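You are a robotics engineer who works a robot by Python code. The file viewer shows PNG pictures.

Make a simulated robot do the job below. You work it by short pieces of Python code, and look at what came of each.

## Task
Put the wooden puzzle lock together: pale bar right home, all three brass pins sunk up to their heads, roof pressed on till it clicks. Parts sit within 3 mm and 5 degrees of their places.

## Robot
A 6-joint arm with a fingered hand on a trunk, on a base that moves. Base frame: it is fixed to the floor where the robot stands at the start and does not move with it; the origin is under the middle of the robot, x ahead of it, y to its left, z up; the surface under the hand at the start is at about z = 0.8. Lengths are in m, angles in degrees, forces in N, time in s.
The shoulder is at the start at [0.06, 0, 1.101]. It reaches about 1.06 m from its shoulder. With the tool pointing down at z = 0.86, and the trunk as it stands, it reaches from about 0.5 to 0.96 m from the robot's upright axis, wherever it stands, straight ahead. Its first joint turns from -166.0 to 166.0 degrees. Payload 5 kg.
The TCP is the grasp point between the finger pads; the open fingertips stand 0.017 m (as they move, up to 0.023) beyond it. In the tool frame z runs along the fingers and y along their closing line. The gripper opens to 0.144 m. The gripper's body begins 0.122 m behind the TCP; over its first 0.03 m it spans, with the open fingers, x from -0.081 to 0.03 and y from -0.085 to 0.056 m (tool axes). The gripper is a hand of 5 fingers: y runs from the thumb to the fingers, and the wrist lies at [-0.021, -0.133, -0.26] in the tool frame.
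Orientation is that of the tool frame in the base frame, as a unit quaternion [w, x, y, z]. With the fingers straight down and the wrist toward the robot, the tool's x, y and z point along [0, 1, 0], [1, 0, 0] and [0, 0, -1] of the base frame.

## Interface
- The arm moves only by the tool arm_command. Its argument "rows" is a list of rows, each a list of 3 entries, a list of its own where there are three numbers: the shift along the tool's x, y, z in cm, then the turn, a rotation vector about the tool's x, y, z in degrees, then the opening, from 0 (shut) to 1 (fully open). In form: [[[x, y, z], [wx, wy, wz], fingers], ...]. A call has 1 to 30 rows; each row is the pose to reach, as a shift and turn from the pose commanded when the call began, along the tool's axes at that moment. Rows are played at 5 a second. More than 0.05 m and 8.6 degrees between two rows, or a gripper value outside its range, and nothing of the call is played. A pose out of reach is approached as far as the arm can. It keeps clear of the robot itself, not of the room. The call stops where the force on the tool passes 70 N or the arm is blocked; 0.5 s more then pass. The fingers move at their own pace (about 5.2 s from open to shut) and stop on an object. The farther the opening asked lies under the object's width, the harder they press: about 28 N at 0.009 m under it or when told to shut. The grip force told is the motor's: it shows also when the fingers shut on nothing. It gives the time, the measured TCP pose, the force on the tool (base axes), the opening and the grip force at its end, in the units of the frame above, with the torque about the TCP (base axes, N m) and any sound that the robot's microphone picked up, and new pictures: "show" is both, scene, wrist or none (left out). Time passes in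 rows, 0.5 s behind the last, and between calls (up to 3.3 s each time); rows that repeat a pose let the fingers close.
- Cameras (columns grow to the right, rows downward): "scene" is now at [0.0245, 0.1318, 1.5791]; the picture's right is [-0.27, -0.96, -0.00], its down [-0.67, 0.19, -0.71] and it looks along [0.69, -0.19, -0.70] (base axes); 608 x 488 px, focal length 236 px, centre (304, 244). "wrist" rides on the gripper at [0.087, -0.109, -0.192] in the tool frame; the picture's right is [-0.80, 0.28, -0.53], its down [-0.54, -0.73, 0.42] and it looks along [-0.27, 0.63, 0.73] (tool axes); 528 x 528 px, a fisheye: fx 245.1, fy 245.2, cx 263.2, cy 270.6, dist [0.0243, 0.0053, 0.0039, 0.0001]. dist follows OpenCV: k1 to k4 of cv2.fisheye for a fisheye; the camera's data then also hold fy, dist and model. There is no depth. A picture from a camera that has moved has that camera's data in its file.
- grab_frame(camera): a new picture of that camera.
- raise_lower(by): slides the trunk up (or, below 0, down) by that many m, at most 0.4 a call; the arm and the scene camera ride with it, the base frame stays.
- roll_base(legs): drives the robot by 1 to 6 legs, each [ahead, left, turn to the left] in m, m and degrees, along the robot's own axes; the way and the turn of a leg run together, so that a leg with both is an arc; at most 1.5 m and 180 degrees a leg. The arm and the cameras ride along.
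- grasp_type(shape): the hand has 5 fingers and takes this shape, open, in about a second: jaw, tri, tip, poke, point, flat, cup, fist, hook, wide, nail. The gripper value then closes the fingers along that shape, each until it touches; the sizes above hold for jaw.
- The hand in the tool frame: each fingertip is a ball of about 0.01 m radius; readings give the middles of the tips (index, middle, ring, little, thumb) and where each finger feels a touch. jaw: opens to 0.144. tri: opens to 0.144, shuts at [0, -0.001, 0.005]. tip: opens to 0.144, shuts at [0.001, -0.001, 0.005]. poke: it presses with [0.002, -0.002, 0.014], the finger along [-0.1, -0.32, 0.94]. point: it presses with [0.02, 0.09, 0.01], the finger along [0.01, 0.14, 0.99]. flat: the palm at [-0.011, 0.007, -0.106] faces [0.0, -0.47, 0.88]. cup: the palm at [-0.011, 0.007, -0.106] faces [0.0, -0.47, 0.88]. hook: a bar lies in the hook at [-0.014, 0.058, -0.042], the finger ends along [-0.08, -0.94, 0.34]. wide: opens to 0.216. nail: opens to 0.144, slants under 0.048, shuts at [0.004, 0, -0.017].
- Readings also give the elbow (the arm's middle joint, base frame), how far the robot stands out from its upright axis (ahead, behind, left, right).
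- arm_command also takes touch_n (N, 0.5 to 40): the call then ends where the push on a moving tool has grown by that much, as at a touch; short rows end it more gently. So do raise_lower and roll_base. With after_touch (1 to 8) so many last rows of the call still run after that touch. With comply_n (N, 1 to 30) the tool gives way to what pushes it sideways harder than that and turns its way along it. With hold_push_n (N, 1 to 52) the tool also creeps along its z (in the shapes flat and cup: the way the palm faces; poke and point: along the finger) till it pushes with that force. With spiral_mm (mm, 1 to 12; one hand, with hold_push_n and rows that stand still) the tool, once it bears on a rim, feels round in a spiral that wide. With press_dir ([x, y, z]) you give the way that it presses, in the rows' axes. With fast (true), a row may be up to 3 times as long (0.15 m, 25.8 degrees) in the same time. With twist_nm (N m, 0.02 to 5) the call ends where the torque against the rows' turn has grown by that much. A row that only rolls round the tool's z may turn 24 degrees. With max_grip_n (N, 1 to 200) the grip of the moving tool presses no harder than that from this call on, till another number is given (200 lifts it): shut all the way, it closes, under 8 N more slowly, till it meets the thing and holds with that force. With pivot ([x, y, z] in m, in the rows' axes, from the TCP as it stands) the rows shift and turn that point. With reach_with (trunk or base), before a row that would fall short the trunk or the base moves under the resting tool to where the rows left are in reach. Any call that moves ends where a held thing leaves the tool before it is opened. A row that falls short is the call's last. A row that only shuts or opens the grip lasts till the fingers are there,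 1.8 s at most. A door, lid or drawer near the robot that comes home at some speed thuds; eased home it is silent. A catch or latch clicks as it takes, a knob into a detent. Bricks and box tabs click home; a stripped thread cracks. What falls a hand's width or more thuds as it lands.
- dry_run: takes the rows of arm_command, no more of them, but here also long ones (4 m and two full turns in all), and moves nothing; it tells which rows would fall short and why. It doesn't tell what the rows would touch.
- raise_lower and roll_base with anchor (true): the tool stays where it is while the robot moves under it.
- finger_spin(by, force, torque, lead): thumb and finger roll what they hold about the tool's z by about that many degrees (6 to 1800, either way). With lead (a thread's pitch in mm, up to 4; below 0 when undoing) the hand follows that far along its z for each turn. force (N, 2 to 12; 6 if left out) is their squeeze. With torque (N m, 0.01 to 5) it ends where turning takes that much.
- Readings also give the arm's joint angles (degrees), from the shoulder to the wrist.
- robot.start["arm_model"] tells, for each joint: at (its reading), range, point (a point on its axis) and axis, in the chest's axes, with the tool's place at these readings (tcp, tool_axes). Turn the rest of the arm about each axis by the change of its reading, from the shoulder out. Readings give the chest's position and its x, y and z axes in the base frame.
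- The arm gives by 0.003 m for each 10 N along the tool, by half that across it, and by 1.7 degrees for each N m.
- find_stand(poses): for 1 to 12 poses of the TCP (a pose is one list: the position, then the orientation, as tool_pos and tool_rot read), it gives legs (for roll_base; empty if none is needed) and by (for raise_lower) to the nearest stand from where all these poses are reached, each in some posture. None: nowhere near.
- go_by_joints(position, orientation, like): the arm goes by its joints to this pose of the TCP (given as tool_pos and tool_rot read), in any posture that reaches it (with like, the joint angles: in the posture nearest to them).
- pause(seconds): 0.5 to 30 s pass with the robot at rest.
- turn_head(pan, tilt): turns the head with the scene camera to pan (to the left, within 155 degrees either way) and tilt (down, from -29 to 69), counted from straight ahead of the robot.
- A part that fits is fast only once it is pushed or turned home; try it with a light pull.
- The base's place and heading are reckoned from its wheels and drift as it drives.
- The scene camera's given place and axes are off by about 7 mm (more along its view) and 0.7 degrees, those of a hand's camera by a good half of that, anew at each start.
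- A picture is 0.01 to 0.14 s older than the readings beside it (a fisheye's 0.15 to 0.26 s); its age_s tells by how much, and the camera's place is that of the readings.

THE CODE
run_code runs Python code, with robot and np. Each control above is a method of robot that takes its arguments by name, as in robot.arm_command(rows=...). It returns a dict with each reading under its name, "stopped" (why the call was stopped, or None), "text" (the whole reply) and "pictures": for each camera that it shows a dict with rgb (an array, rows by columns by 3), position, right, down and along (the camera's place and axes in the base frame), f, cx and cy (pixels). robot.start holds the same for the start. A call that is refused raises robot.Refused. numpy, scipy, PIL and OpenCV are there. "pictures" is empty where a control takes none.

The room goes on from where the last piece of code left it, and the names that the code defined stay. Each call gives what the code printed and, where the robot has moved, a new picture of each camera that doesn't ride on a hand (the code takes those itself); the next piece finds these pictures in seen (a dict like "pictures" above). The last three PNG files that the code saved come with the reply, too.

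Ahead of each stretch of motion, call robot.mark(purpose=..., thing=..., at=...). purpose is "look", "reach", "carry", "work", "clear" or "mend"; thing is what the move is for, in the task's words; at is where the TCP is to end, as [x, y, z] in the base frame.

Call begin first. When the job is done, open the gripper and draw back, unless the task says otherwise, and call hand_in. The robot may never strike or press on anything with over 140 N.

Request:
begin()

```text
The code runs in /workdir/runs/start0.
t: 0.0
tool_pos: [0.3639, -0.3091, 1.1451]
tool_rot: [0.0, 0.707, 0.707, 0.0]
contact_force: [-0.5, -0.4, 0.5]
torque: [-0.02, 0.0, -0.02]
grip_width: 0.1436
grasp_force: 0.1
shape: jaw
fingertips: [[0.009, 0.0806, 0.0055], [-0.0159, 0.0818, 0.0056], [-0.0386, 0.0828, -0.0009], [-0.0609, 0.0801, -0.026], [-0.0005, -0.0836, 0.0032]]
joint angles: [62.6, -12.5, 0.0, 114.7, 15.4, 75.2, -96.1]
elbow: [0.0443, 0.0334, 1.4538]
trunk travel left (down, up): [-0.51, 0.08]
robot x, y, heading: [-0.0013, -0.0007, -0.3]
stands out: [0.472, 0.319, 0.319, 0.397]
chest position: [0.0012, -0.0, 1.0997]
chest axes: [[1.0, 0.0, -0.0001], [0.0, 1.0, 0.0003], [0.0001, -0.0003, 1.0]]
head pan, tilt: [-15.7, 44.4]
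at 0 s; pictures: scene
```

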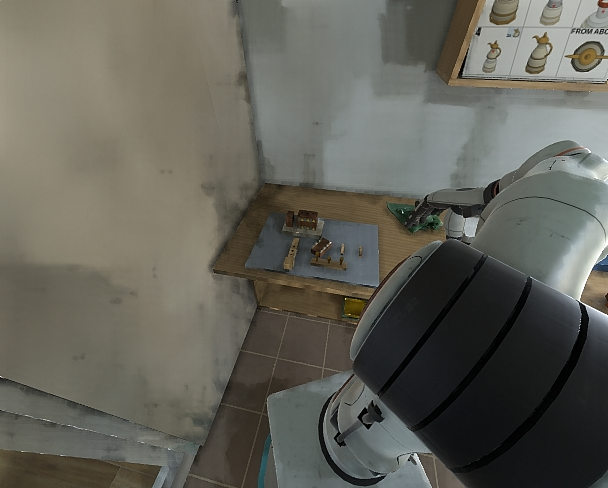

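```python
import cv2, os
from PIL import Image
print(robot.start.keys())
print({k:v for k,v in robot.start.items() if k not in('pictures',)})
p=robot.start['pictures']['scene']
print({k:v for k,v in p.items() if k!='rgb'})
def crop(p,x0,y0,x1,y1,s,name):
    im=p['rgb'] if isinstance(p,dict) else p
    c=cv2.resize(np.ascontiguousarray(im[y0:y1,x0:x1]),None,fx=s,fy=s,interpolation=cv2.INTER_CUBIC)
    Image.fromarray(c).save(name)
crop(p,235,185,395,305,7,'a.png')
w=robot.grab_frame(camera='wrist')
print(w['text'])
pw=w['pictures']['wrist']
print({k:v for k,v in pw.items() if k!='rgb'})
Image.fromarray(pw['rgb']).save('w.png')
```

```text
dict_keys(['stopped', 'text', 't', 'tool_pos', 'tool_rot', 'contact_force', 'torque', 'grip_width', 'grasp_force', 'shape', 'fingertips', 'joint angles', 'elbow', 'trunk travel left (down, up)', 'robot x, y, heading', 'stands out', 'chest position', 'chest axes', 'head pan, tilt', 'pictures', 'arm_model'])
{'stopped': None, 'text': 't: 0.0\ntool_pos: [0.3639, -0.3091, 1.1451]\ntool_rot: [0.0, 0.707, 0.707, 0.0]\ncontact_force: [-0.5, -0.4, 0.5]\ntorque: [-0.02, 0.0, -0.02]\ngrip_width: 0.1436\ngrasp_force: 0.1\nshape: jaw\nfingertips: [[0.009, 0.0806, 0.0055], [-0.0159, 0.0818, 0.0056], [-0.0386, 0.0828, -0.0009], [-0.0609, 0.0801, -0.026], [-0.0005, -0.0836, 0.0032]]\njoint angles: [62.6, -12.5, 0.0, 114.7, 15.4, 75.2, -96.1]\nelbow: [0.0443, 0.0334, 1.4538]\ntrunk travel left (down, up): [-0.51, 0.08]\nrobot x, y, heading: [-0.0013, -0.0007, -0.3]\nstands out: [0.472, 0.319, 0.319, 0.397]\nchest position: [0.0012, -0.0, 1.0997]\nchest axes: [[1.0, 0.0, -0.0001], [0.0, 1.0, 0.0003], [0.0001, -0.0003, 1.0]]\nhead pan, tilt: [-15.7, 44.4]', 't': 0.0, 'tool_pos': [0.3639, -0.3091, 1.1451], 'tool_rot': [0.0, 0.707, 0.707, 0.0], 'contact_force':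 [-0.5, -0.4, 0.5], 'torque': [-0.02, 0.0, -0.02], 'grip_width': 0.1436, 'grasp_force': 0.1, 'shape': 'jaw', 'fingertips': [[0.009, 0.0806, 0.0055], [-0.0159, 0.0818, 0.0056], [-0.0386, 0.0828, -0.0009], [-0.0609, 0.0801, -0.026], [-0.0005, -0.0836, 0.0032]], 'joint angles': [62.6, -12.5, 0.0, 114.7, 15.4, 75.2, -96.1], 'elbow': [0.0443, 0.0334, 1.4538], 'trunk travel left (down, up)': [-0.51, 0.08], 'robot x, y, heading': [-0.0013, -0.0007, -0.3], 'stands out': [0.472, 0.319, 0.319, 0.397], 'chest position': [0.0012, -0.0, 1.0997], 'chest axes': [[1.0, 0.0, -0.0001], [0.0, 1.0, 0.0003], [0.0001, -0.0003, 1.0]], 'head pan, tilt': [-15.7, 44.4], 'arm_model': {'at': [62.55, -12.46, 0.0, 114.74, 15.41, 75.24, -96.09], 'range': [[-164.0, 164.0], [-84.0, 118.0], [0.0, 0.0], [2.0, 147.0], [-164.0, 164.0], [-164.0, 164.0], [-172.0, 172.0]], 'point': [[0.0599, 0.0002, -0.1714], [0.0599, 0.0003, 0.0002], [0.0493, 0.0206, 0.1039], [0.0423, 0.0342, 0.3541], [0.1053, -0.087, 0.3644], [0.2309, -0.329, 0.3052], [0.273, -0.329, 0.2493]], 'axis': [[0.0001, -0.0003, -1.0], [0.8874, 0.4609, 0.0], [0.0, 0.0, 0.0], [0.8874, 0.4609, 0.0], [0.4504, -0.8672, -0.2124], [0.9886, -0.0923, 0.1186], [0.6017, -0.0005, -0.7987]], 'slides': [False, False, False, False, False, False, False], 'tcp': [0.3642, -0.3078, 0.0449], 'tool_axes': [[0.0005, 1.0, -0.0003], [1.0, -0.0005, -0.0002], [-0.0002, -0.0003, -1.0]]}}
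{'position': array([0.0245, 0.1318, 1.5791]), 'right': array([-2.698e-01, -9.629e-01, -2.000e-04]), 'down': array([-0.6744,  0.1891, -0.7138]), 'along': array([ 0.6873, -0.1924, -0.7004]), 'f': 236.5, 'cx': 304.0, 'cy': 244.0, 'age_s': 0.019}
taken
{'position': array([ 0.2563, -0.2217,  1.336 ]), 'right': array([ 0.2834, -0.7972,  0.5329]), 'down': array([-0.7273, -0.541 , -0.4225]), 'along': array([ 0.6251, -0.2679, -0.7331]), 'f': 245.1, 'cx': 263.2, 'cy': 270.6, 'fy': 245.2, 'dist': array([0.0243, 0.0053, 0.0039, 0.0001]), 'model': 'fisheye', 'age_s': 0.201}
at 0 s; pictures: a.png, w.png
```

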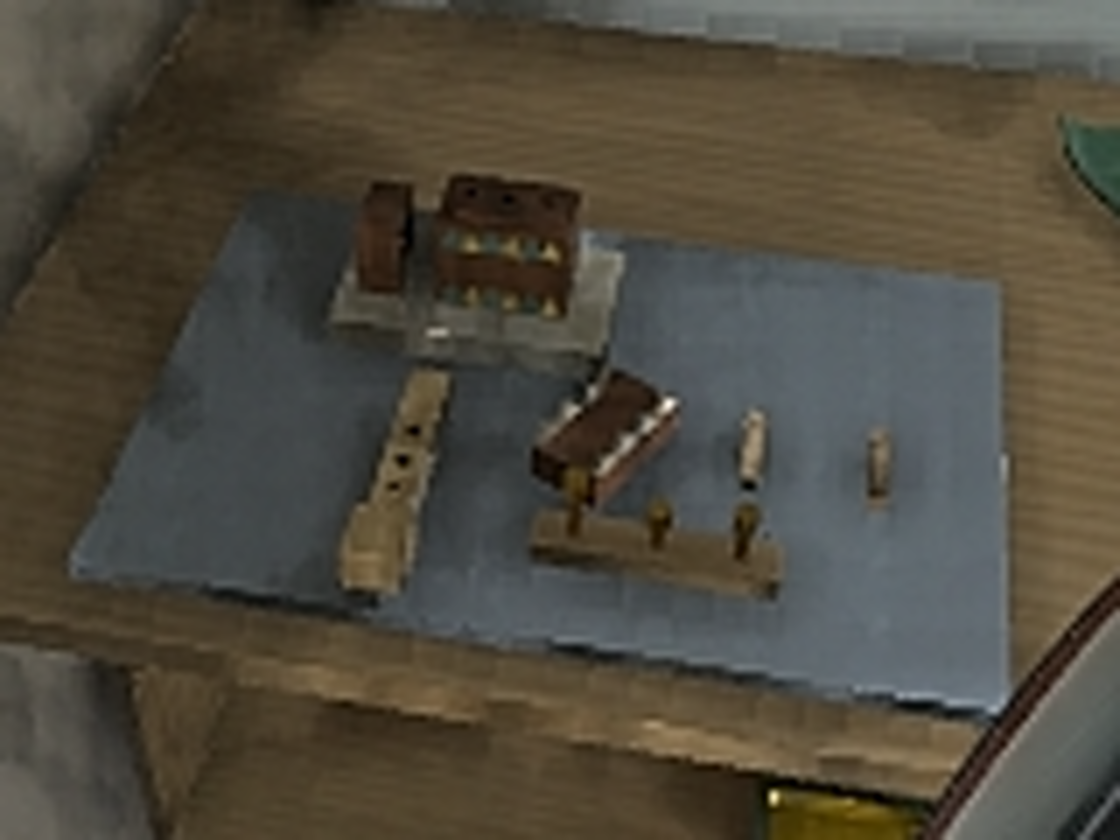

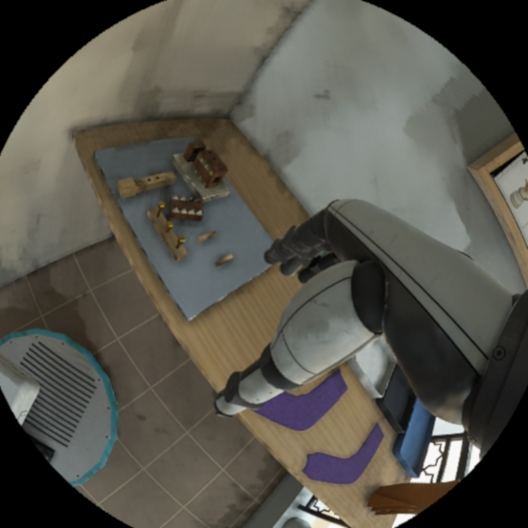

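```python
from scipy.spatial.transform import Rotation as Rot
def ray(p,u,v):
    if p.get('model')=='fisheye':
        K=np.array([[p['f'],0,p['cx']],[0,p['fy'],p['cy']],[0,0,1.]])
        x=(u-p['cx'])/p['f']; y=(v-p['cy'])/p['fy']
        td=np.hypot(x,y); th=td; k=p['dist']
        for _ in range(20):
            th=td/(1+k[0]*th**2+k[1]*th**4+k[2]*th**6+k[3]*th**8)
        s=np.sin(th)/max(td,1e-9)
        d=np.array([x*s,y*s,np.cos(th)])
    else:
        d=np.array([(u-p['cx'])/p['f'],(v-p['cy'])/p['f'],1.]); d/=np.linalg.norm(d)
    R=np.array([p['right'],p['down'],p['along']]).T
    return np.array(p['position']),R@d
def hit(p,u,v,z):
    o,d=ray(p,u,v); return o+d*(z-o[2])/d[2]
def proj(p,P):
    P=np.atleast_2d(np.array(P,float))
    R=np.array([p['right'],p['down'],p['along']])
    q=(P-np.array(p['position']))@R.T
    if p.get('model')=='fisheye':
        r=np.hypot(q[:,0],q[:,1]); th=np.arctan2(r,q[:,2]);k=p['dist']
        td=th*(1+k[0]*th**2+k[1]*th**4+k[2]*th**6+k[3]*th**8)
        return np.c_[p['cx']+p['f']*td*q[:,0]/np.maximum(r,1e-9),p['cy']+p['fy']*td*q[:,1]/np.maximum(r,1e-9)]
    return np.c_[p['cx']+p['f']*q[:,0]/q[:,2],p['cy']+p['f']*q[:,1]/q[:,2]]
def tri(obs):
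    A=np.zeros((3,3));b=np.zeros(3)
    rs=[ray(*o) for o in obs]
    for o,d in rs:
        M=np.eye(3)-np.outer(d,d);A+=M;b+=M@o
    X=np.linalg.solve(A,b)
    return X,[np.linalg.norm(np.cross(X-o,d)) for o,d in rs]
np.set_printoptions(precision=4,suppress=True)
s0=p; w0=pw
crop(w0,85,125,285,325,5,'a.png')
# mat corners
for a,b in [((245.3,266.7),(95,152)),((378,287),(189.5,320)),((377.8,225.3),(276,252))]:
    print(tri([(s0,*a),(w0,*b)]))
for n,(u,v) in dict(matfl=(245.3,266.7),matfr=(378,287),matbr=(377.8,225.3),matbl=(271,212),barhead=(288,269),bartip=(296,239),base_fl=(282,232),base_fr=(321.5,238),roof=(321,249),rackl=(311,265),rackr=(346,270.5),d1=(342,249),d2=(360,251)).items():
    print(n,hit(s0,u,v,0.8))
```

```text
(array([0.702 , 0.1951, 0.8265]), [np.float64(0.0018848188427606338), np.float64(0.0018827801651047334)])
(array([ 0.4596, -0.2888,  0.8207]), [np.float64(0.003580240653497951), np.float64(0.003580174164479091)])
(array([ 0.6966, -0.3905,  0.9147]), [np.float64(0.0035776015888306645), np.float64(0.003578213994088274)])
matfl [0.7232 0.1974 0.8   ]
matfr [ 0.4752 -0.2992  0.8   ]
matbr [ 0.8186 -0.4825  0.8   ]
matbl [1.0777 0.0239 0.8   ]
barhead [0.6614 0.0241 0.8   ]
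bartip [ 0.8325 -0.0544  0.8   ]
base_fl [ 0.9003 -0.0001  0.8   ]
base_fr [ 0.806  -0.1747  0.8   ]
roof [ 0.7362 -0.1487  0.8   ]
rackl [ 0.6563 -0.0764  0.8   ]
rackr [ 0.5874 -0.2098  0.8   ]
d1 [ 0.7101 -0.2418  0.8   ]
d2 [ 0.6761 -0.3161  0.8   ]
at 0 s; pictures: a.png
```

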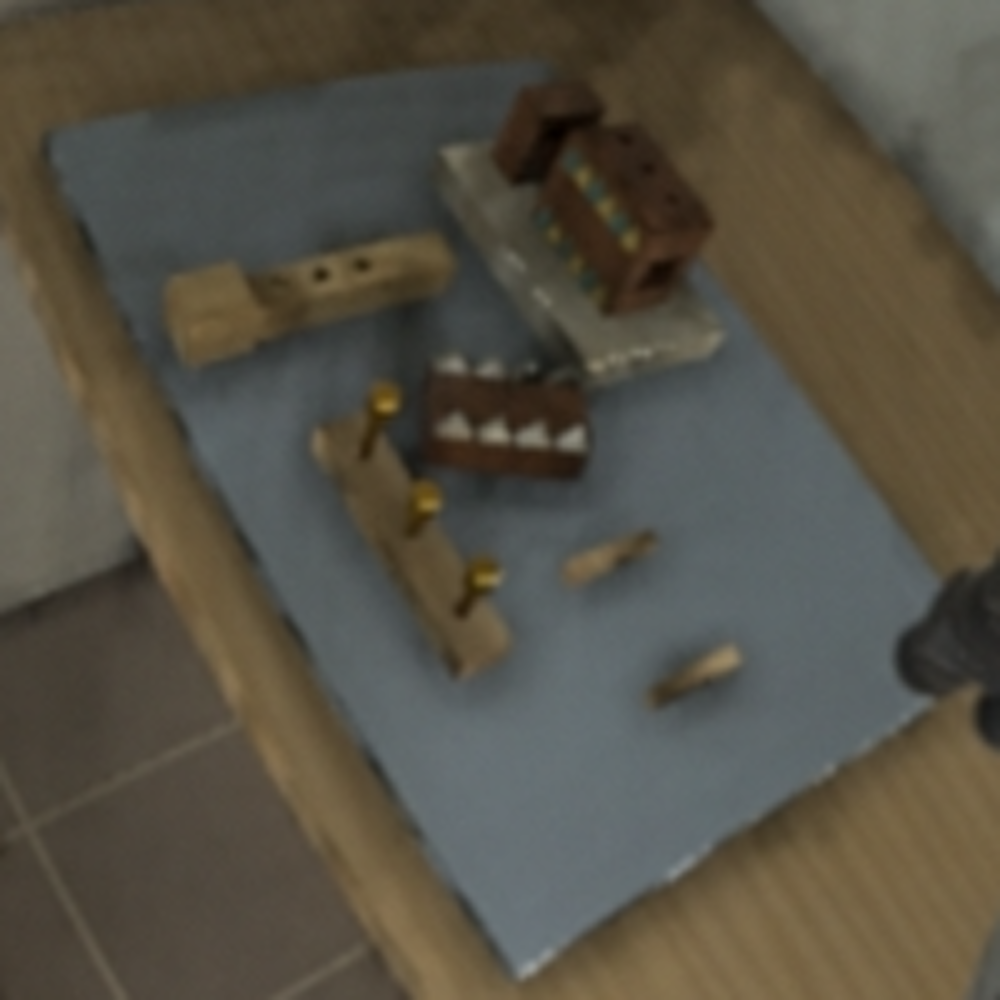

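```python
def S(x,y): return (s0,235+(x+.5)/7-.5,185+(y+.5)/7-.5)
def W(x,y): return (w0,85+(x+.5)/5-.5,125+(y+.5)/5-.5)
for n,a,b in [('pinL',(576,482),(385,399)),('pinM',(658,514),(425,498)),('pinR',(748,517),(483,576)),('hole3',(413,429),(362,265)),('hole2',(403,460),(321,274)),('hole1',(394,486),(280,283)),('h1',(471,193),(626,142)),('h2',(508,199),(648,168)),('h3',(548,203),(671,200)),('baseFL',(331,319),(437,152)),('baseBR',(626,256),(724,331)),('matFL',(70,572),(48,137)),('matFR',(1004,712),(522,978))]:
    print(n,tri([S(*a),W(*b)]))
print('table FL',tri([(s0,211.5,269),(w0,74,134)]))
print('table BL',tri([(s0,264,183),(w0,230,119)]))
for uv in [(257,308),(240,352),(205,440)]: print('wall floor',hit(s0,*uv,0))
AM=robot.start['arm_model']
def fk(q,chest=(0.0012,0,1.0997)):
    R=np.eye(3);t=np.zeros(3);pts=[]
    for i in range(7):
        a=np.array(AM['axis'][i]);pt=np.array(AM['point'][i])
        pts.append(R@pt+t+chest)
        if np.linalg.norm(a)<.5: continue
        Ri=Rot.from_rotvec(a/np.linalg.norm(a)*np.radians(q[i]-AM['at'][i])).as_matrix()
        t=R@(pt-Ri@pt)+t;R=R@Ri
    return R@np.array(AM['tcp'])+t+chest,R@np.array(AM['tool_axes']).T,np.array(pts)
def Rdown(xhead):
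    a=np.radians(xhead);x=np.array([np.cos(a),np.sin(a),0]);z=np.array([0,0,-1.]);return np.array([x,np.cross(z,x),z]).T
def q2R(q): return Rot.from_quat([q[1],q[2],q[3],q[0]]).as_matrix()
def R2q(R):
    q=Rot.from_matrix(R).as_quat();return [q[3],q[0],q[1],q[2]]
from scipy.optimize import least_squares
def ik(P,R,q0):
    idx=[0,1,3,4,5,6]
    def f(x):
        q=np.zeros(7);q[idx]=x;p,r,_=fk(q)
        return np.r_[(p-P)*10,Rot.from_matrix(r@R.T).as_rotvec()]
    s=least_squares(f,np.array(q0)[idx]);q=np.zeros(7);q[idx]=s.x;return q,s.cost
q=robot.start['joint angles']
P0=np.array(robot.start['tool_pos'])
for t in np.linspace(0,1,8):
    P=P0+(np.array([0.64,0.02,0.86])-P0)*t
    q,c=ik(P,Rdown(90-114.6*t),q);print(np.round(q),round(c,5),fk(q)[2][[3,5,6]].round(2).tolist())
for t in np.linspace(0,1,5):
    P=np.array([0.64,0.02,0.9])*(1-t)+np.array([0.74,-0.28,0.88])*t
    q,c=ik(P,Rdown(-24.6+86*t),q);print(np.round(q),round(c,5),fk(q)[2][[3,5,6]].round(2).tolist())
```

```text
pinL (array([ 0.63  , -0.0915,  0.8927]), [np.float64(0.0020094145058052746), np.float64(0.0020088203884816866)])
pinM (array([ 0.6078, -0.1342,  0.8765]), [np.float64(0.0020496697198248166), np.float64(0.0020491407892592735)])
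pinR (array([ 0.584 , -0.1789,  0.8852]), [np.float64(0.002671979583347566), np.float64(0.0026717143119616474)])
hole3 (array([ 0.7246, -0.0187,  0.8626]), [np.float64(0.003009628027522697), np.float64(0.0030090928974878055)])
hole2 (array([ 0.7022, -0.0068,  0.8618]), [np.float64(0.0023553051054085775), np.float64(0.0023545309449052314)])
hole1 (array([0.6797, 0.0038, 0.8643]), [np.float64(0.0030287278550383723), np.float64(0.0030279922638168618)])
h1 (array([ 0.8547, -0.0909,  0.9328]), [np.float64(0.0028875771188065645), np.float64(0.0028878435593859817)])
h2 (array([ 0.8419, -0.1119,  0.9342]), [np.float64(0.001959768740274122), np.float64(0.0019601946135691006)])
h3 (array([ 0.8293, -0.1349,  0.9347]), [np.float64(0.0026189160836087508), np.float64(0.002619261103949982)])
baseFL (array([0.8395, 0.0087, 0.8615]), [np.float64(0.0029498862234405535), np.float64(0.002949622765467125)])
baseBR (array([ 0.8527, -0.2003,  0.8599]), [np.float64(0.0018941758230932363), np.float64(0.0018946561448788186)])
matFL (array([0.7025, 0.1976, 0.8267]), [np.float64(0.00023717523801088222), np.float64(0.0002209434925213681)])
matFR (array([ 0.4568, -0.2865,  0.8284]), [np.float64(0.004849007166037722), np.float64(0.004848929327934234)])
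table FL (array([0.7452, 0.3361, 0.7999]), [np.float64(0.0029499303577319625), np.float64(0.0029482195748004184)])
table BL (array([1.3565, 0.0169, 0.8187]), [np.float64(0.0018776727779510633), np.float64(0.0018787719695409941)])
wall floor [1.0114 0.2204 0.    ]
wall floor [0.7205 0.3696 0.    ]
wall floor [0.3195 0.5809 0.    ]
[ 63. -12.   0. 115.  15.  76. -96.] 0.0 [[0.04, 0.03, 1.45], [0.23, -0.33, 1.41], [0.27, -0.33, 1.35]]
[ 50. -20.   0. 127.  14.  52. -62.] 0.0 [[0.01, 0.06, 1.45], [0.27, -0.24, 1.36], [0.31, -0.26, 1.31]]
[ 32. -21.   0. 133. -10.  35.  -8.] 0.0 [[-0.02, 0.05, 1.44], [0.32, -0.16, 1.32], [0.35, -0.18, 1.27]]
[ 14. -14.   0. 134. -48.  40.  51.] 0.0 [[0.01, 0.01, 1.45], [0.38, -0.08, 1.28], [0.41, -0.11, 1.23]]
[  1.  -1.   0. 127. -62.  55.  82.] 0.0 [[0.09, -0.0, 1.45], [0.45, -0.01, 1.24], [0.46, -0.05, 1.19]]
[ -7.  14.   0. 116. -64.  69.  97.] 0.0 [[0.18, 0.01, 1.43], [0.52, 0.05, 1.2], [0.53, 0.01, 1.15]]
[-11.  29.   0. 100. -61.  82. 105.] 0.0 [[0.26, 0.04, 1.39], [0.6, 0.11, 1.16], [0.59, 0.07, 1.11]]
[-14.  44.   0.  81. -58.  97. 110.] 0.0 [[0.33, 0.07, 1.33], [0.68, 0.15, 1.12], [0.66, 0.11, 1.06]]
[-14.  41.   0.  80. -60. 102. 106.] 0.0 [[0.32, 0.06, 1.34], [0.68, 0.15, 1.16], [0.66, 0.11, 1.1]]
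[ -8.  36.   0.  90. -63.  80.  98.] 0.0 [[0.3, 0.03, 1.36], [0.65, 0.08, 1.16], [0.65, 0.04, 1.1]]
[  1.  32.   0.  96. -64.  57.  88.] 0.0 [[0.28, -0.0, 1.38], [0.63, -0.01, 1.15], [0.64, -0.05, 1.09]]
[ 12.  33.   0.  97. -59.  34.  70.] 0.0 [[0.28, -0.05, 1.38], [0.61, -0.12, 1.15], [0.64, -0.15, 1.09]]
[ 23.  38.   0.  89. -16.  19.  11.] 0.0 [[0.29, -0.1, 1.36], [0.61, -0.23, 1.14], [0.65, -0.26, 1.08]]
at 0 s; pictures: none, as the robot has not moved
```

```python
from scipy.spatial.transform import Slerp
import pickle
ST={'P':np.array(robot.start['tool_pos']),'R':q2R(robot.start['tool_rot']),'g':1.0}
PICS=[]  # (name, picture, reading)
PICS.append(('w0',w0,robot.start))
def brief(r):
    R=q2R(r['tool_rot'])
    print('t',r['t'],'pos',r['tool_pos'],'cmd',ST['P'].round(4),'roterr',np.degrees(Rot.from_matrix(R@ST['R'].T).as_rotvec()).round(2),'F',r['contact_force'],'T',r['torque'],'w',r['grip_width'],'gf',r['grasp_force'],'stopped',r['stopped'])
def play(poses,name=None,verbose=False,**kw):
    P0,R0=ST['P'],ST['R']
    rows=[[list(map(float,R0.T@(P-P0)*100)),list(map(float,np.degrees(Rot.from_matrix(R0.T@R).as_rotvec()))),float(np.clip(g,0,1))] for P,R,g in poses]
    if name: kw.setdefault('show','wrist')
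    r=robot.arm_command(rows=rows,**kw)
    if r['stopped']:
        ST['P']=np.array(r['tool_pos']);ST['R']=q2R(r['tool_rot']);ST['g']=poses[-1][2]
    else:
        ST['P'],ST['R'],ST['g']=np.array(poses[-1][0],float),poses[-1][1],poses[-1][2]
    ST['r']=r
    if name and 'wrist' in r['pictures']:
        PICS.append((name,r['pictures']['wrist'],r));globals()[name]=r['pictures']['wrist']
    brief(r)
    if verbose: print(r['text'])
    return r
def ease(n):
    t=np.arange(1,n+1)/n
    return .5-.5*np.cos(np.pi*t)
def seg(P,R=None,g=None,n=None,frm=None,v=0.03,w=7.5,lin=False):
    P0,R0,g0=frm if frm is not None else (ST['P'],ST['R'],ST['g'])
    P=np.array(P,float);R=R0 if R is None else R;g=g0 if g is None else g
    rv=Rot.from_matrix(R0.T@R).as_rotvec()
    k=1 if lin else np.pi/2
    if n is None: n=int(max(2,np.ceil(k*np.linalg.norm(P-P0)/v),np.ceil(k*np.degrees(np.linalg.norm(rv))/w)))
    ss=np.arange(1,n+1)/n if lin else ease(n)
    return [(P0+(P-P0)*s,R0@Rot.from_rotvec(rv*s).as_matrix(),g0+(g-g0)*s) for s in ss]
def save(p,name,s=2):
    Image.fromarray(cv2.resize(p['rgb'],None,fx=s,fy=s,interpolation=cv2.INTER_CUBIC)).save(name)
robot.mark(purpose='reach',thing='pale bar',at=[0.645,0.02,0.865])
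r=robot.grasp_type(shape='tri');print(r['text'])
r=play(seg([0.60,-0.26,1.0],Rdown(52),0.75,v=0.04),name='w1',verbose=True)
save(w1,'w.png')
```

```text
t: 0.9
tool_pos: [0.3638, -0.3091, 1.1453]
tool_rot: [0.0, 0.707, 0.707, 0.0]
contact_force: [-0.2, -0.5, 0.2]
torque: [-0.02, -0.04, -0.01]
grip_width: 0.1434
grasp_force: 0.1
shape: tri
fingertips: [[0.0122, 0.0807, 0.0048], [-0.0123, 0.0817, 0.0057], [-0.0357, -0.0111, -0.0707], [-0.0522, -0.0117, -0.0825], [-0.0005, -0.0836, 0.0032]]
joint angles: [62.6, -12.5, 0.0, 114.8, 15.4, 75.2, -96.0]
elbow: [0.0443, 0.0334, 1.4538]
trunk travel left (down, up): [-0.51, 0.08]
robot x, y, heading: [-0.0013, -0.0007, -0.3]
stands out: [0.472, 0.319, 0.319, 0.397]
chest position: [0.0012, -0.0, 1.0997]
chest axes: [[1.0, 0.0, -0.0001], [0.0, 1.0, 0.0003], [0.0001, -0.0003, 1.0]]
head pan, tilt: [-15.7, 44.4]
t 4.3 pos [0.599, -0.2585, 1.0004] cmd [ 0.6  -0.26  1.  ] roterr [-0.15  0.05 -0.05] F [0.1, -2.0, 0.8] T [-0.03, -0.02, -0.01] w 0.1077 gf 0.3 stopped None
t: 4.3
tool_pos: [0.599, -0.2585, 1.0004]
tool_rot: [0.001, 0.899, 0.438, -0.001]
contact_force: [0.1, -2.0, 0.8]
torque: [-0.03, -0.02, -0.01]
grip_width: 0.1077
grasp_force: 0.3
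shape: tri
fingertips: [[0.0114, 0.064, 0.006], [-0.0118, 0.0635, 0.0049], [-0.0345, -0.0093, -0.0779], [-0.0525, -0.0122, -0.0881], [-0.0001, -0.064, 0.0038]]
joint angles: [24.6, 8.9, 0.0, 112.9, -27.8, 27.1, 23.2]
elbow: [0.1465, -0.0387, 1.443]
joints allow a turn about the tool's z of: [150.0, 0.0]
trunk travel left (down, up): [-0.51, 0.08]
robot x, y, heading: [-0.0013, -0.0007, -0.3]
stands out: [0.681, 0.319, 0.319, 0.348]
chest position: [0.0002, -0.0009, 1.1012]
chest axes: [[1.0, 0.0, -0.0007], [0.0, 1.0, 0.0002], [0.0007, -0.0002, 1.0]]
head pan, tilt: [-15.7, 44.4]
at 4 s; pictures: scene, w.png
```

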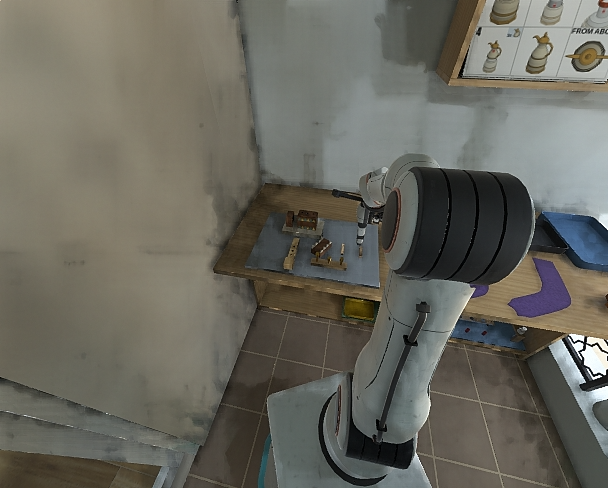

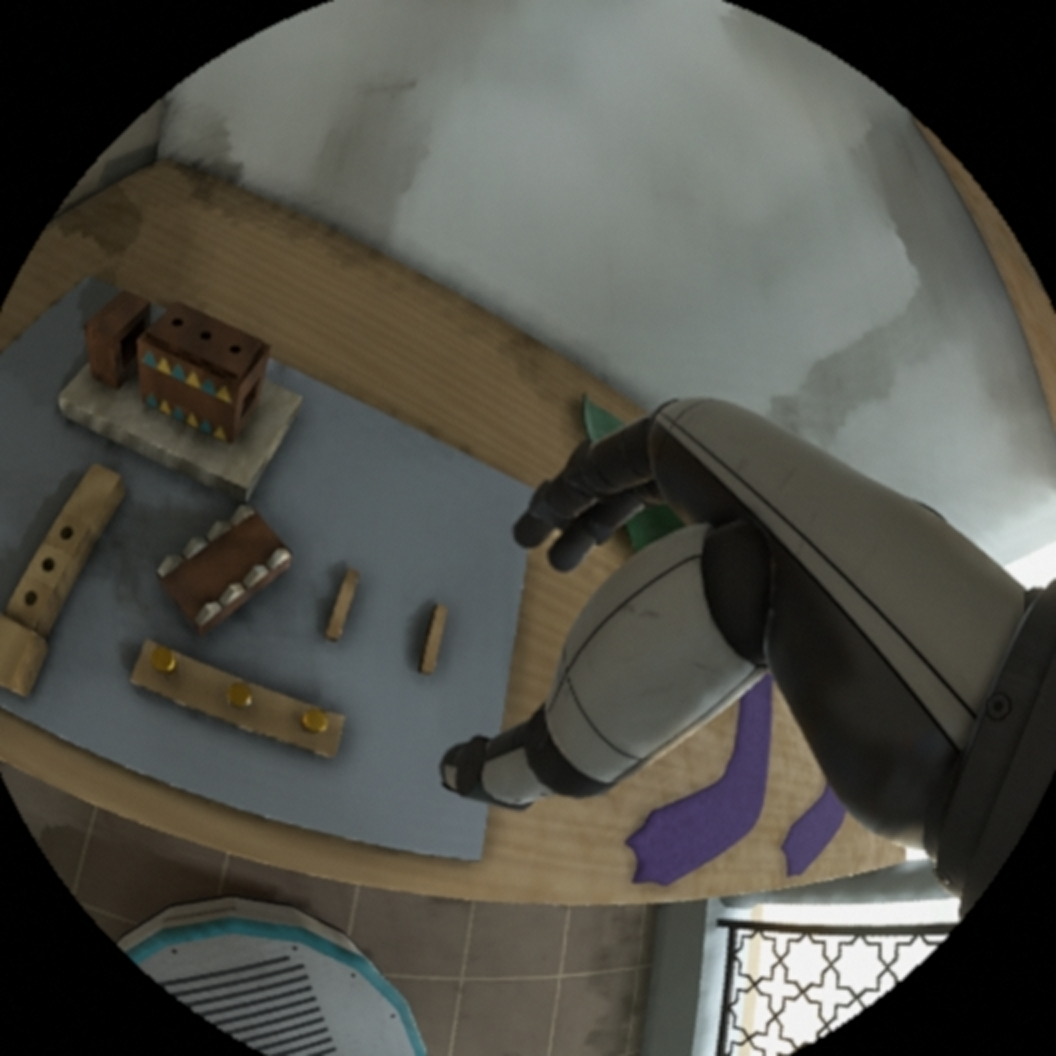

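```python
def grab(name):
    g=robot.grab_frame(camera='wrist');p=g['pictures']['wrist'];globals()[name]=p
    global PICS
    PICS=[x for x in PICS if x[0]!=name]+[(name,p,ST.get('r'))]
    return p
print(w1['position'],w1['along'])
grab('w1');print(w1['position'],w1['along'])
def view(p,C,half,name=None,px=900,up=None):
    """virtual pinhole view from the camera place, centred on world point C, half-size in m at C"""
    o=np.array(p['position']);C=np.array(C,float);a=C-o;D=np.linalg.norm(a);a/=D
    up=np.array([0.894,-0.447,0.6]) if up is None else np.array(up,float)
    rt=np.cross(a,up);rt/=np.linalg.norm(rt);dn=np.cross(a,rt)
    g=(np.arange(px)-(px-1)/2)/(px/2)*half
    X,Y=np.meshgrid(g,g);Pw=C+X[...,None]*rt+Y[...,None]*dn
    uv=proj(p,Pw.reshape(-1,3)).reshape(px,px,2).astype(np.float32)
    im=cv2.remap(p['rgb'],uv[...,0],uv[...,1],cv2.INTER_CUBIC)
    im=np.clip(255*(im/255.)**0.75*1.1,0,255).astype(np.uint8)
    if name: Image.fromarray(im).save(name)
    return dict(rgb=im,position=o,right=rt,down=dn,along=a,f=D/half*px/2,cx=(px-1)/2,cy=(px-1)/2,uv=uv)
v=view(w1,[0.84,-0.1,0.89],0.11,'a.png')
v=view(w1,[0.66,-0.17,0.85],0.15,'b.png')
```

```text
[ 0.5684 -0.1224  1.1906] [ 0.3289 -0.5979 -0.7311]
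[ 0.5684 -0.1224  1.1906] [ 0.3289 -0.5979 -0.7311]
at 4 s; pictures: a.png, b.png
```

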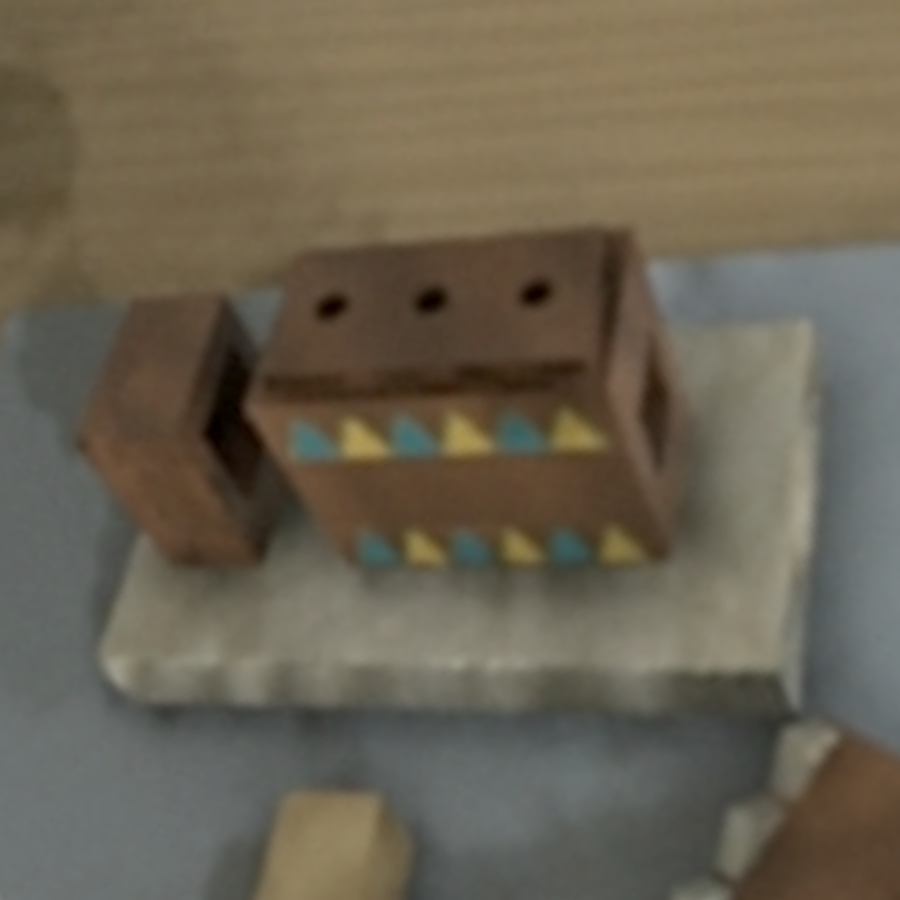

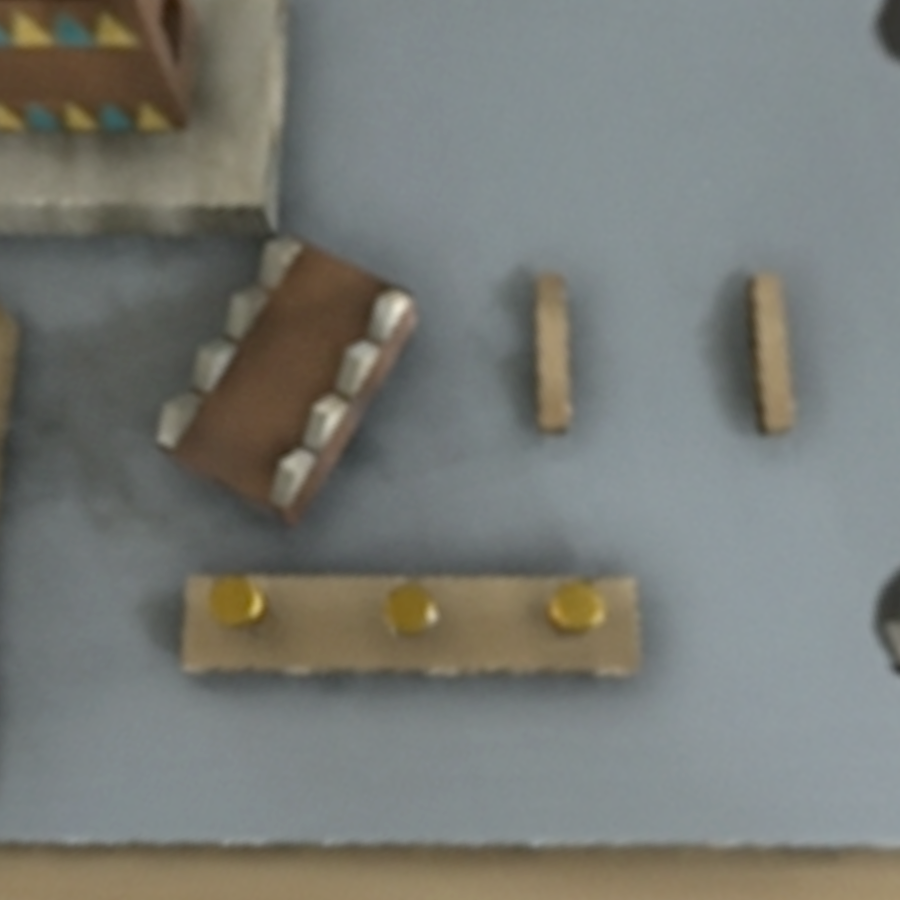

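```python
r=play(seg([0.63,-0.115,0.955],Rdown(10),0.6,v=0.04))
grab('w2');save(w2,'w.png')
v=view(w2,[0.70,-0.01,0.86],0.11,'a.png')
v=view(w2,[0.84,-0.1,0.89],0.11,'b.png')
```

```text
t 6.6 pos [0.6317, -0.1129, 0.9543] cmd [ 0.63  -0.115  0.955] roterr [-0.23 -0.02  0.1 ] F [0.0, -0.1, 0.2] T [0.01, 0.03, -0.02] w 0.0857 gf 0.1 stopped None
at 7 s; pictures: scene, w.png, a.png, b.png
```

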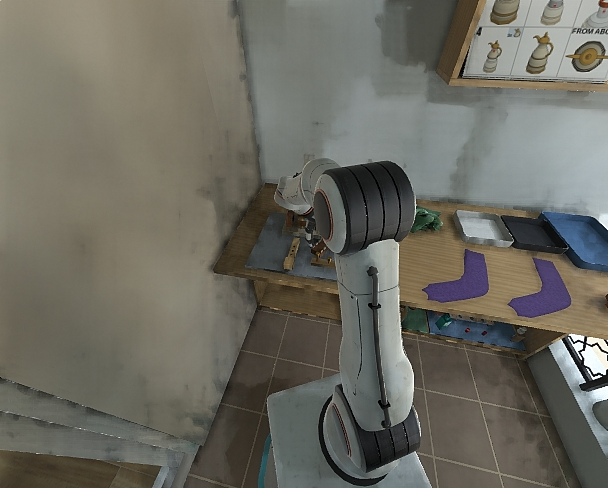

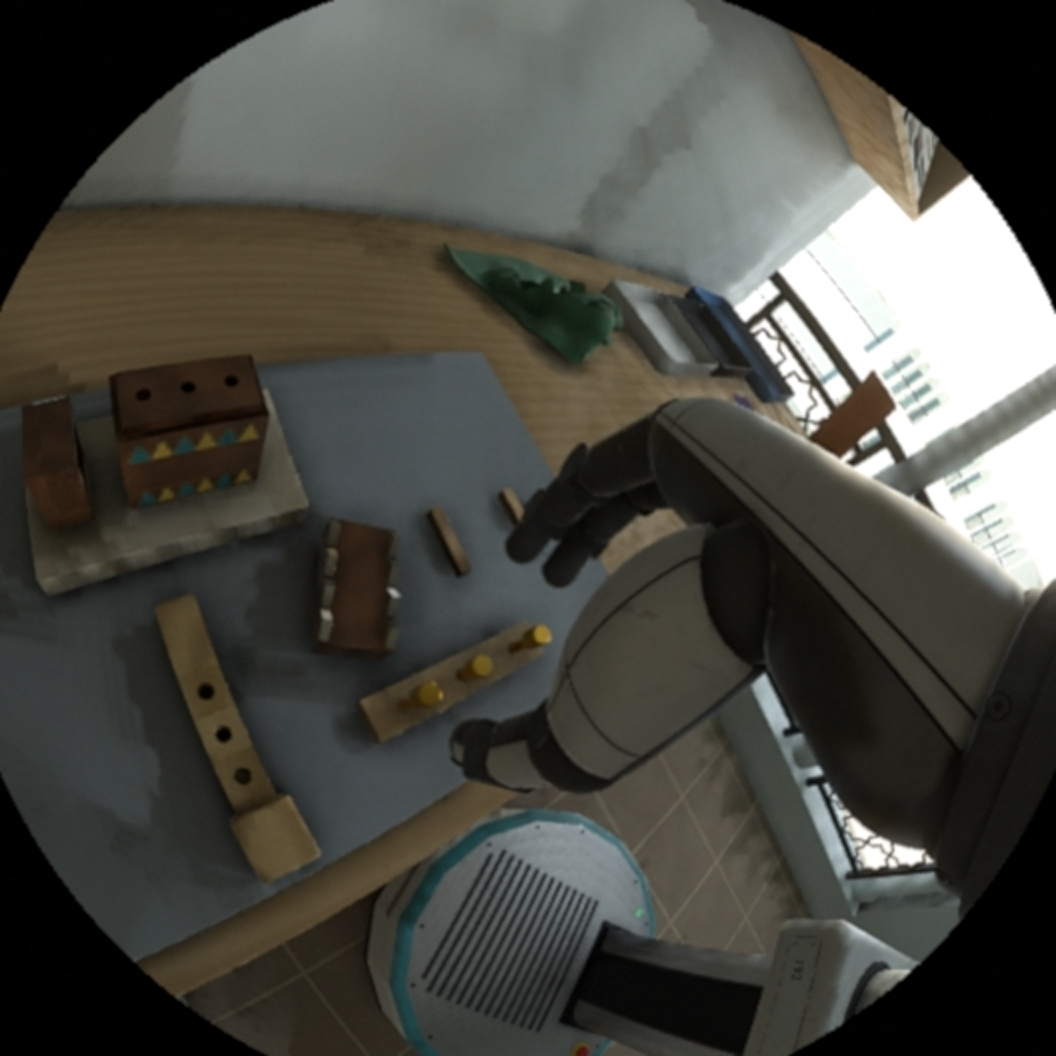

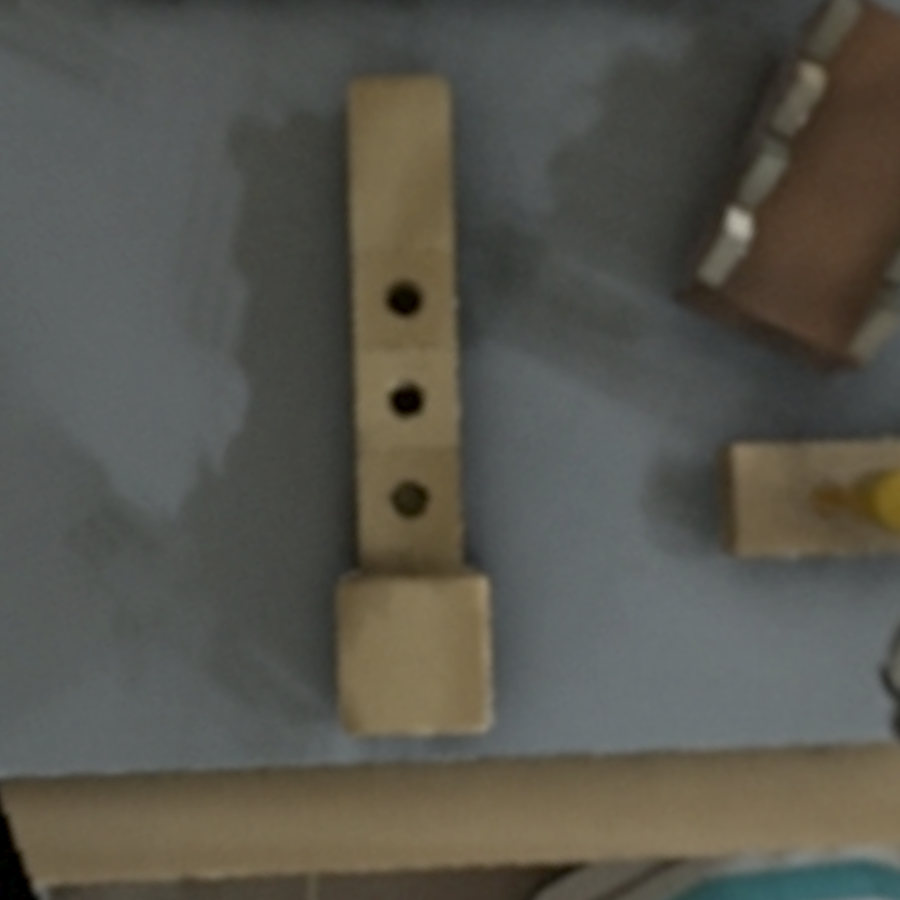

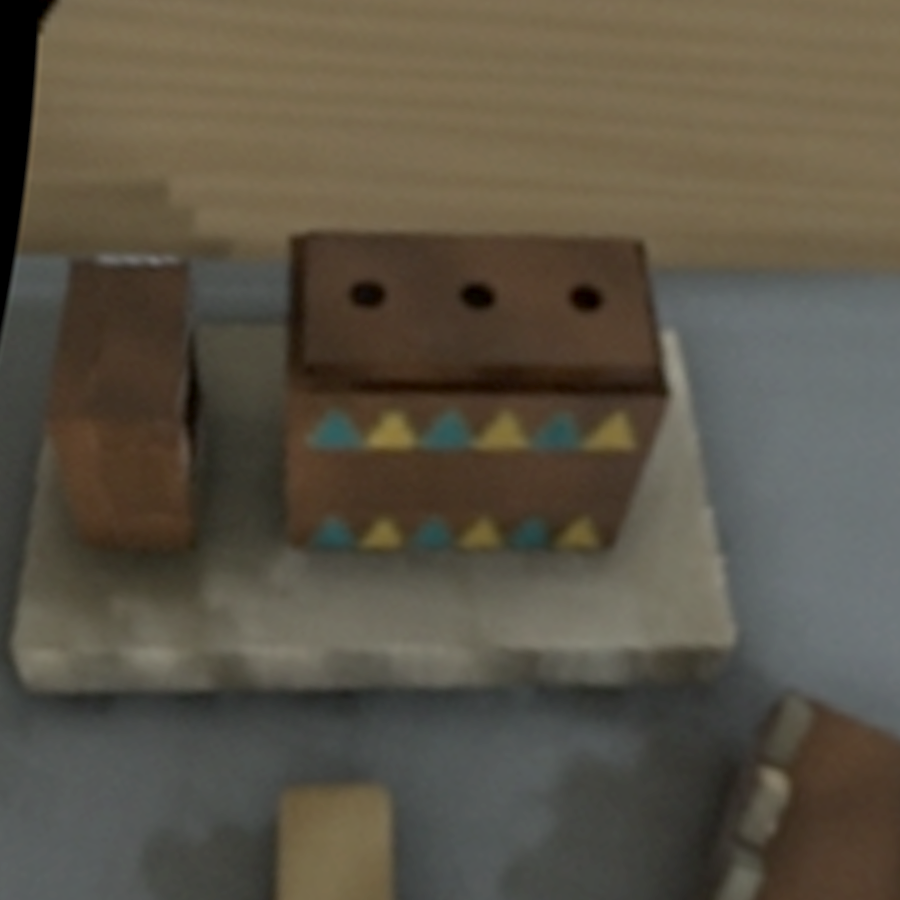

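```python
from scipy import ndimage as ndi
def blob(p,P,kind='dark',half=0.011,px=110,it=3):
    C=np.array(P,float)
    for i in range(it):
        v=view(p,C,half,px=px)
        im=cv2.remap(p['rgb'].astype(np.float32),v['uv'][...,0],v['uv'][...,1],cv2.INTER_CUBIC)
        if kind=='dark': s=-im[...,0]*.6-im[...,1]*.4
        elif kind=='yellow': s=im[...,1]-0.6*im[...,2]
        elif kind=='teal': s=im[...,2]-im[...,0]
        s=ndi.gaussian_filter(s,1.5)
        yy,xx=np.mgrid[:px,:px];rr=np.hypot(xx-px/2,yy-px/2)/(px/2)*half
        sm=np.where(rr<(0.007 if i==0 else 0.003),s,-1e9);k=np.unravel_index(sm.argmax(),s.shape)
        r2=np.hypot(xx-k[1],yy-k[0])/(px/2)*half
        bg=np.median(s[(r2>0.006)&(r2<0.008)]);th=bg+0.45*(s[k]-bg)
        lab,_=ndi.label((s>th)&(r2<0.009));m=lab==lab[k]
        cx,cy=xx[m].mean(),yy[m].mean()
        o,d=ray(v,cx,cy);C=o+d*np.linalg.norm(C-o)
    return proj(p,C)[0],m.sum()*(2*half/px)**2,v['rgb'],(cx,cy)
FE={'b1':([0.6797,0.0038,0.862],'dark'),'b2':([0.7022,-0.0068,0.862],'dark'),'b3':([0.7246,-0.0187,0.862],'dark'),'h1':([0.8547,-0.0909,0.933],'dark'),'h2':([0.8419,-0.1119,0.933],'dark'),'h3':([0.8293,-0.1349,0.933],'dark')}
man={'b1':[(280,283),(31,597),(243,776)],'b2':[(321,274),(48,565),(224,735)],'b3':[(362,265),(66,533),(206,691)],'h1':[(626,142),(177,323),(143,394)],'h2':[(648,168),(205,336),(188,387)],'h3':[(671,200),(235,349),(231,381)],
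'y1':[(582,177),(164,365),(162,452)],'y2':[(606,207),(193,379),(207,442)],'y3':[(630,240),(224,395),(248,434)]}
OBS={}
tiles=[]
for k,(a,b,c) in man.items():
    ob=[W(*a),(w1,b[0]/2-.25,b[1]/2-.25),(w2,c[0]/2-.25,c[1]/2-.25)]
    X,res=tri(ob);kind='yellow' if k[0]=='y' else 'dark'
    row=[];ob2=[]
    for nm,o_ in zip(['w0','w1','w2'],ob):
        o,d=ray(*o_);uv,ar,im,cc=blob(o_[0],o+d*np.linalg.norm(X-o),kind);OBS[(nm,k)]=uv;ob2.append((o_[0],*uv))
        im=im.copy();cv2.circle(im,(int(cc[0]),int(cc[1])),2,(255,0,0),-1);row.append(im)
    X,res=tri(ob2);FE[k]=(X,kind);print(k,X,np.array(res)*1000,np.sqrt(ar/np.pi)*2)
    tiles.append(np.vstack(row))
Image.fromarray(np.hstack(tiles)).save('a.png')
for k in ['b1','b2','b3']:
    u,v_=OBS[('w2',k)];print(k,w2['rgb'][int(round(v_))-1:int(round(v_))+2,int(round(u))-1:int(round(u))+2].reshape(-1,3).mean(0))
```

```text
b1 [0.691  0.0095 0.8448] [7.0005 1.1614 5.9992] 0.009373021315815206
b2 [ 0.7143 -0.0038  0.8475] [3.4259 0.565  3.8555] 0.008699503350137756
b3 [ 0.7373 -0.0156  0.8481] [3.4849 0.3919 3.7856] 0.009186420250840181
h1 [ 0.8637 -0.0878  0.9264] [1.8581 0.4437 1.435 ] 0.007086364910471011
h2 [ 0.8527 -0.1103  0.9259] [2.0267 0.3835 1.6731] 0.006770275002573075
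h3 [ 0.8423 -0.1337  0.925 ] [1.5861 0.1156 1.5337] 0.006807783738365954
y1 [ 0.84   -0.0821  0.9045] [2.2157 0.3975 2.1761] 0.008640761939972073
y2 [ 0.8284 -0.1054  0.9043] [2.3684 0.3573 2.2553] 0.008626014084982873
y3 [ 0.8171 -0.1291  0.9035] [2.2353 0.1817 2.4175] 0.008673118948968325
b1 [20.4444 16.8889  7.1111]
b2 [3.5556 1.4444 0.1111]
b3 [5.     3.2222 0.    ]
at 7 s; pictures: a.png
```

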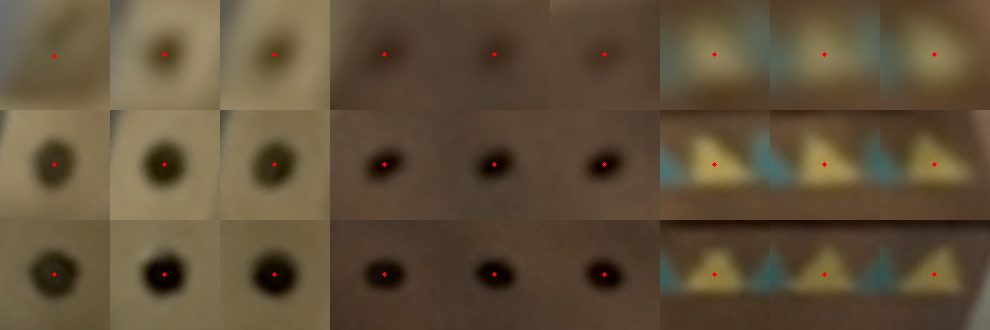

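```python
robot.mark(purpose='reach',thing='pale bar',at=[0.655,0.026,0.845])
r=play(seg([0.654,0.024,0.90],Rdown(-26.5),0.48,v=0.04),verbose=True)
grab('w3');save(w3,'w.png')
v=view(w3,[0.70,-0.0,0.85],0.11,'a.png')
v=view(w3,[0.62,-0.13,0.86],0.10,'b.png',up=[0,0,1])
```

```text
t 9.2 pos [0.6543, 0.0252, 0.9009] cmd [0.654 0.024 0.9  ] roterr [-0.09  0.14 -0.21] F [-0.5, 0.0, 0.2] T [0.01, -0.01, 0.01] w 0.0687 gf 0.0 stopped None
t: 9.2
tool_pos: [0.6543, 0.0252, 0.9009]
tool_rot: [0.001, 0.973, -0.231, -0.001]
contact_force: [-0.5, 0.0, 0.2]
torque: [0.01, -0.01, 0.01]
grip_width: 0.0687
grasp_force: 0.0
shape: tri
fingertips: [[0.012, 0.0446, 0.0056], [-0.0132, 0.0449, 0.0066], [-0.0352, -0.0095, -0.0779], [-0.0517, -0.0122, -0.0869], [0.0003, -0.0457, 0.0041]]
joint angles: [-13.5, 44.3, 0.0, 74.7, -60.9, 105.8, 104.4]
elbow: [0.3261, 0.0628, 1.3273]
joints allow a turn about the tool's z of: [100.0, -100.0]
trunk travel left (down, up): [-0.51, 0.08]
robot x, y, heading: [-0.0013, -0.0007, -0.3]
stands out: [0.809, 0.319, 0.319, 0.319]
chest position: [0.001, 0.0009, 1.1008]
chest axes: [[1.0, 0.0, -0.0015], [0.0, 1.0, -0.0007], [0.0015, 0.0007, 1.0]]
head pan, tilt: [-15.7, 44.4]
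at 9 s; pictures: scene, w.png, a.png, b.png
```

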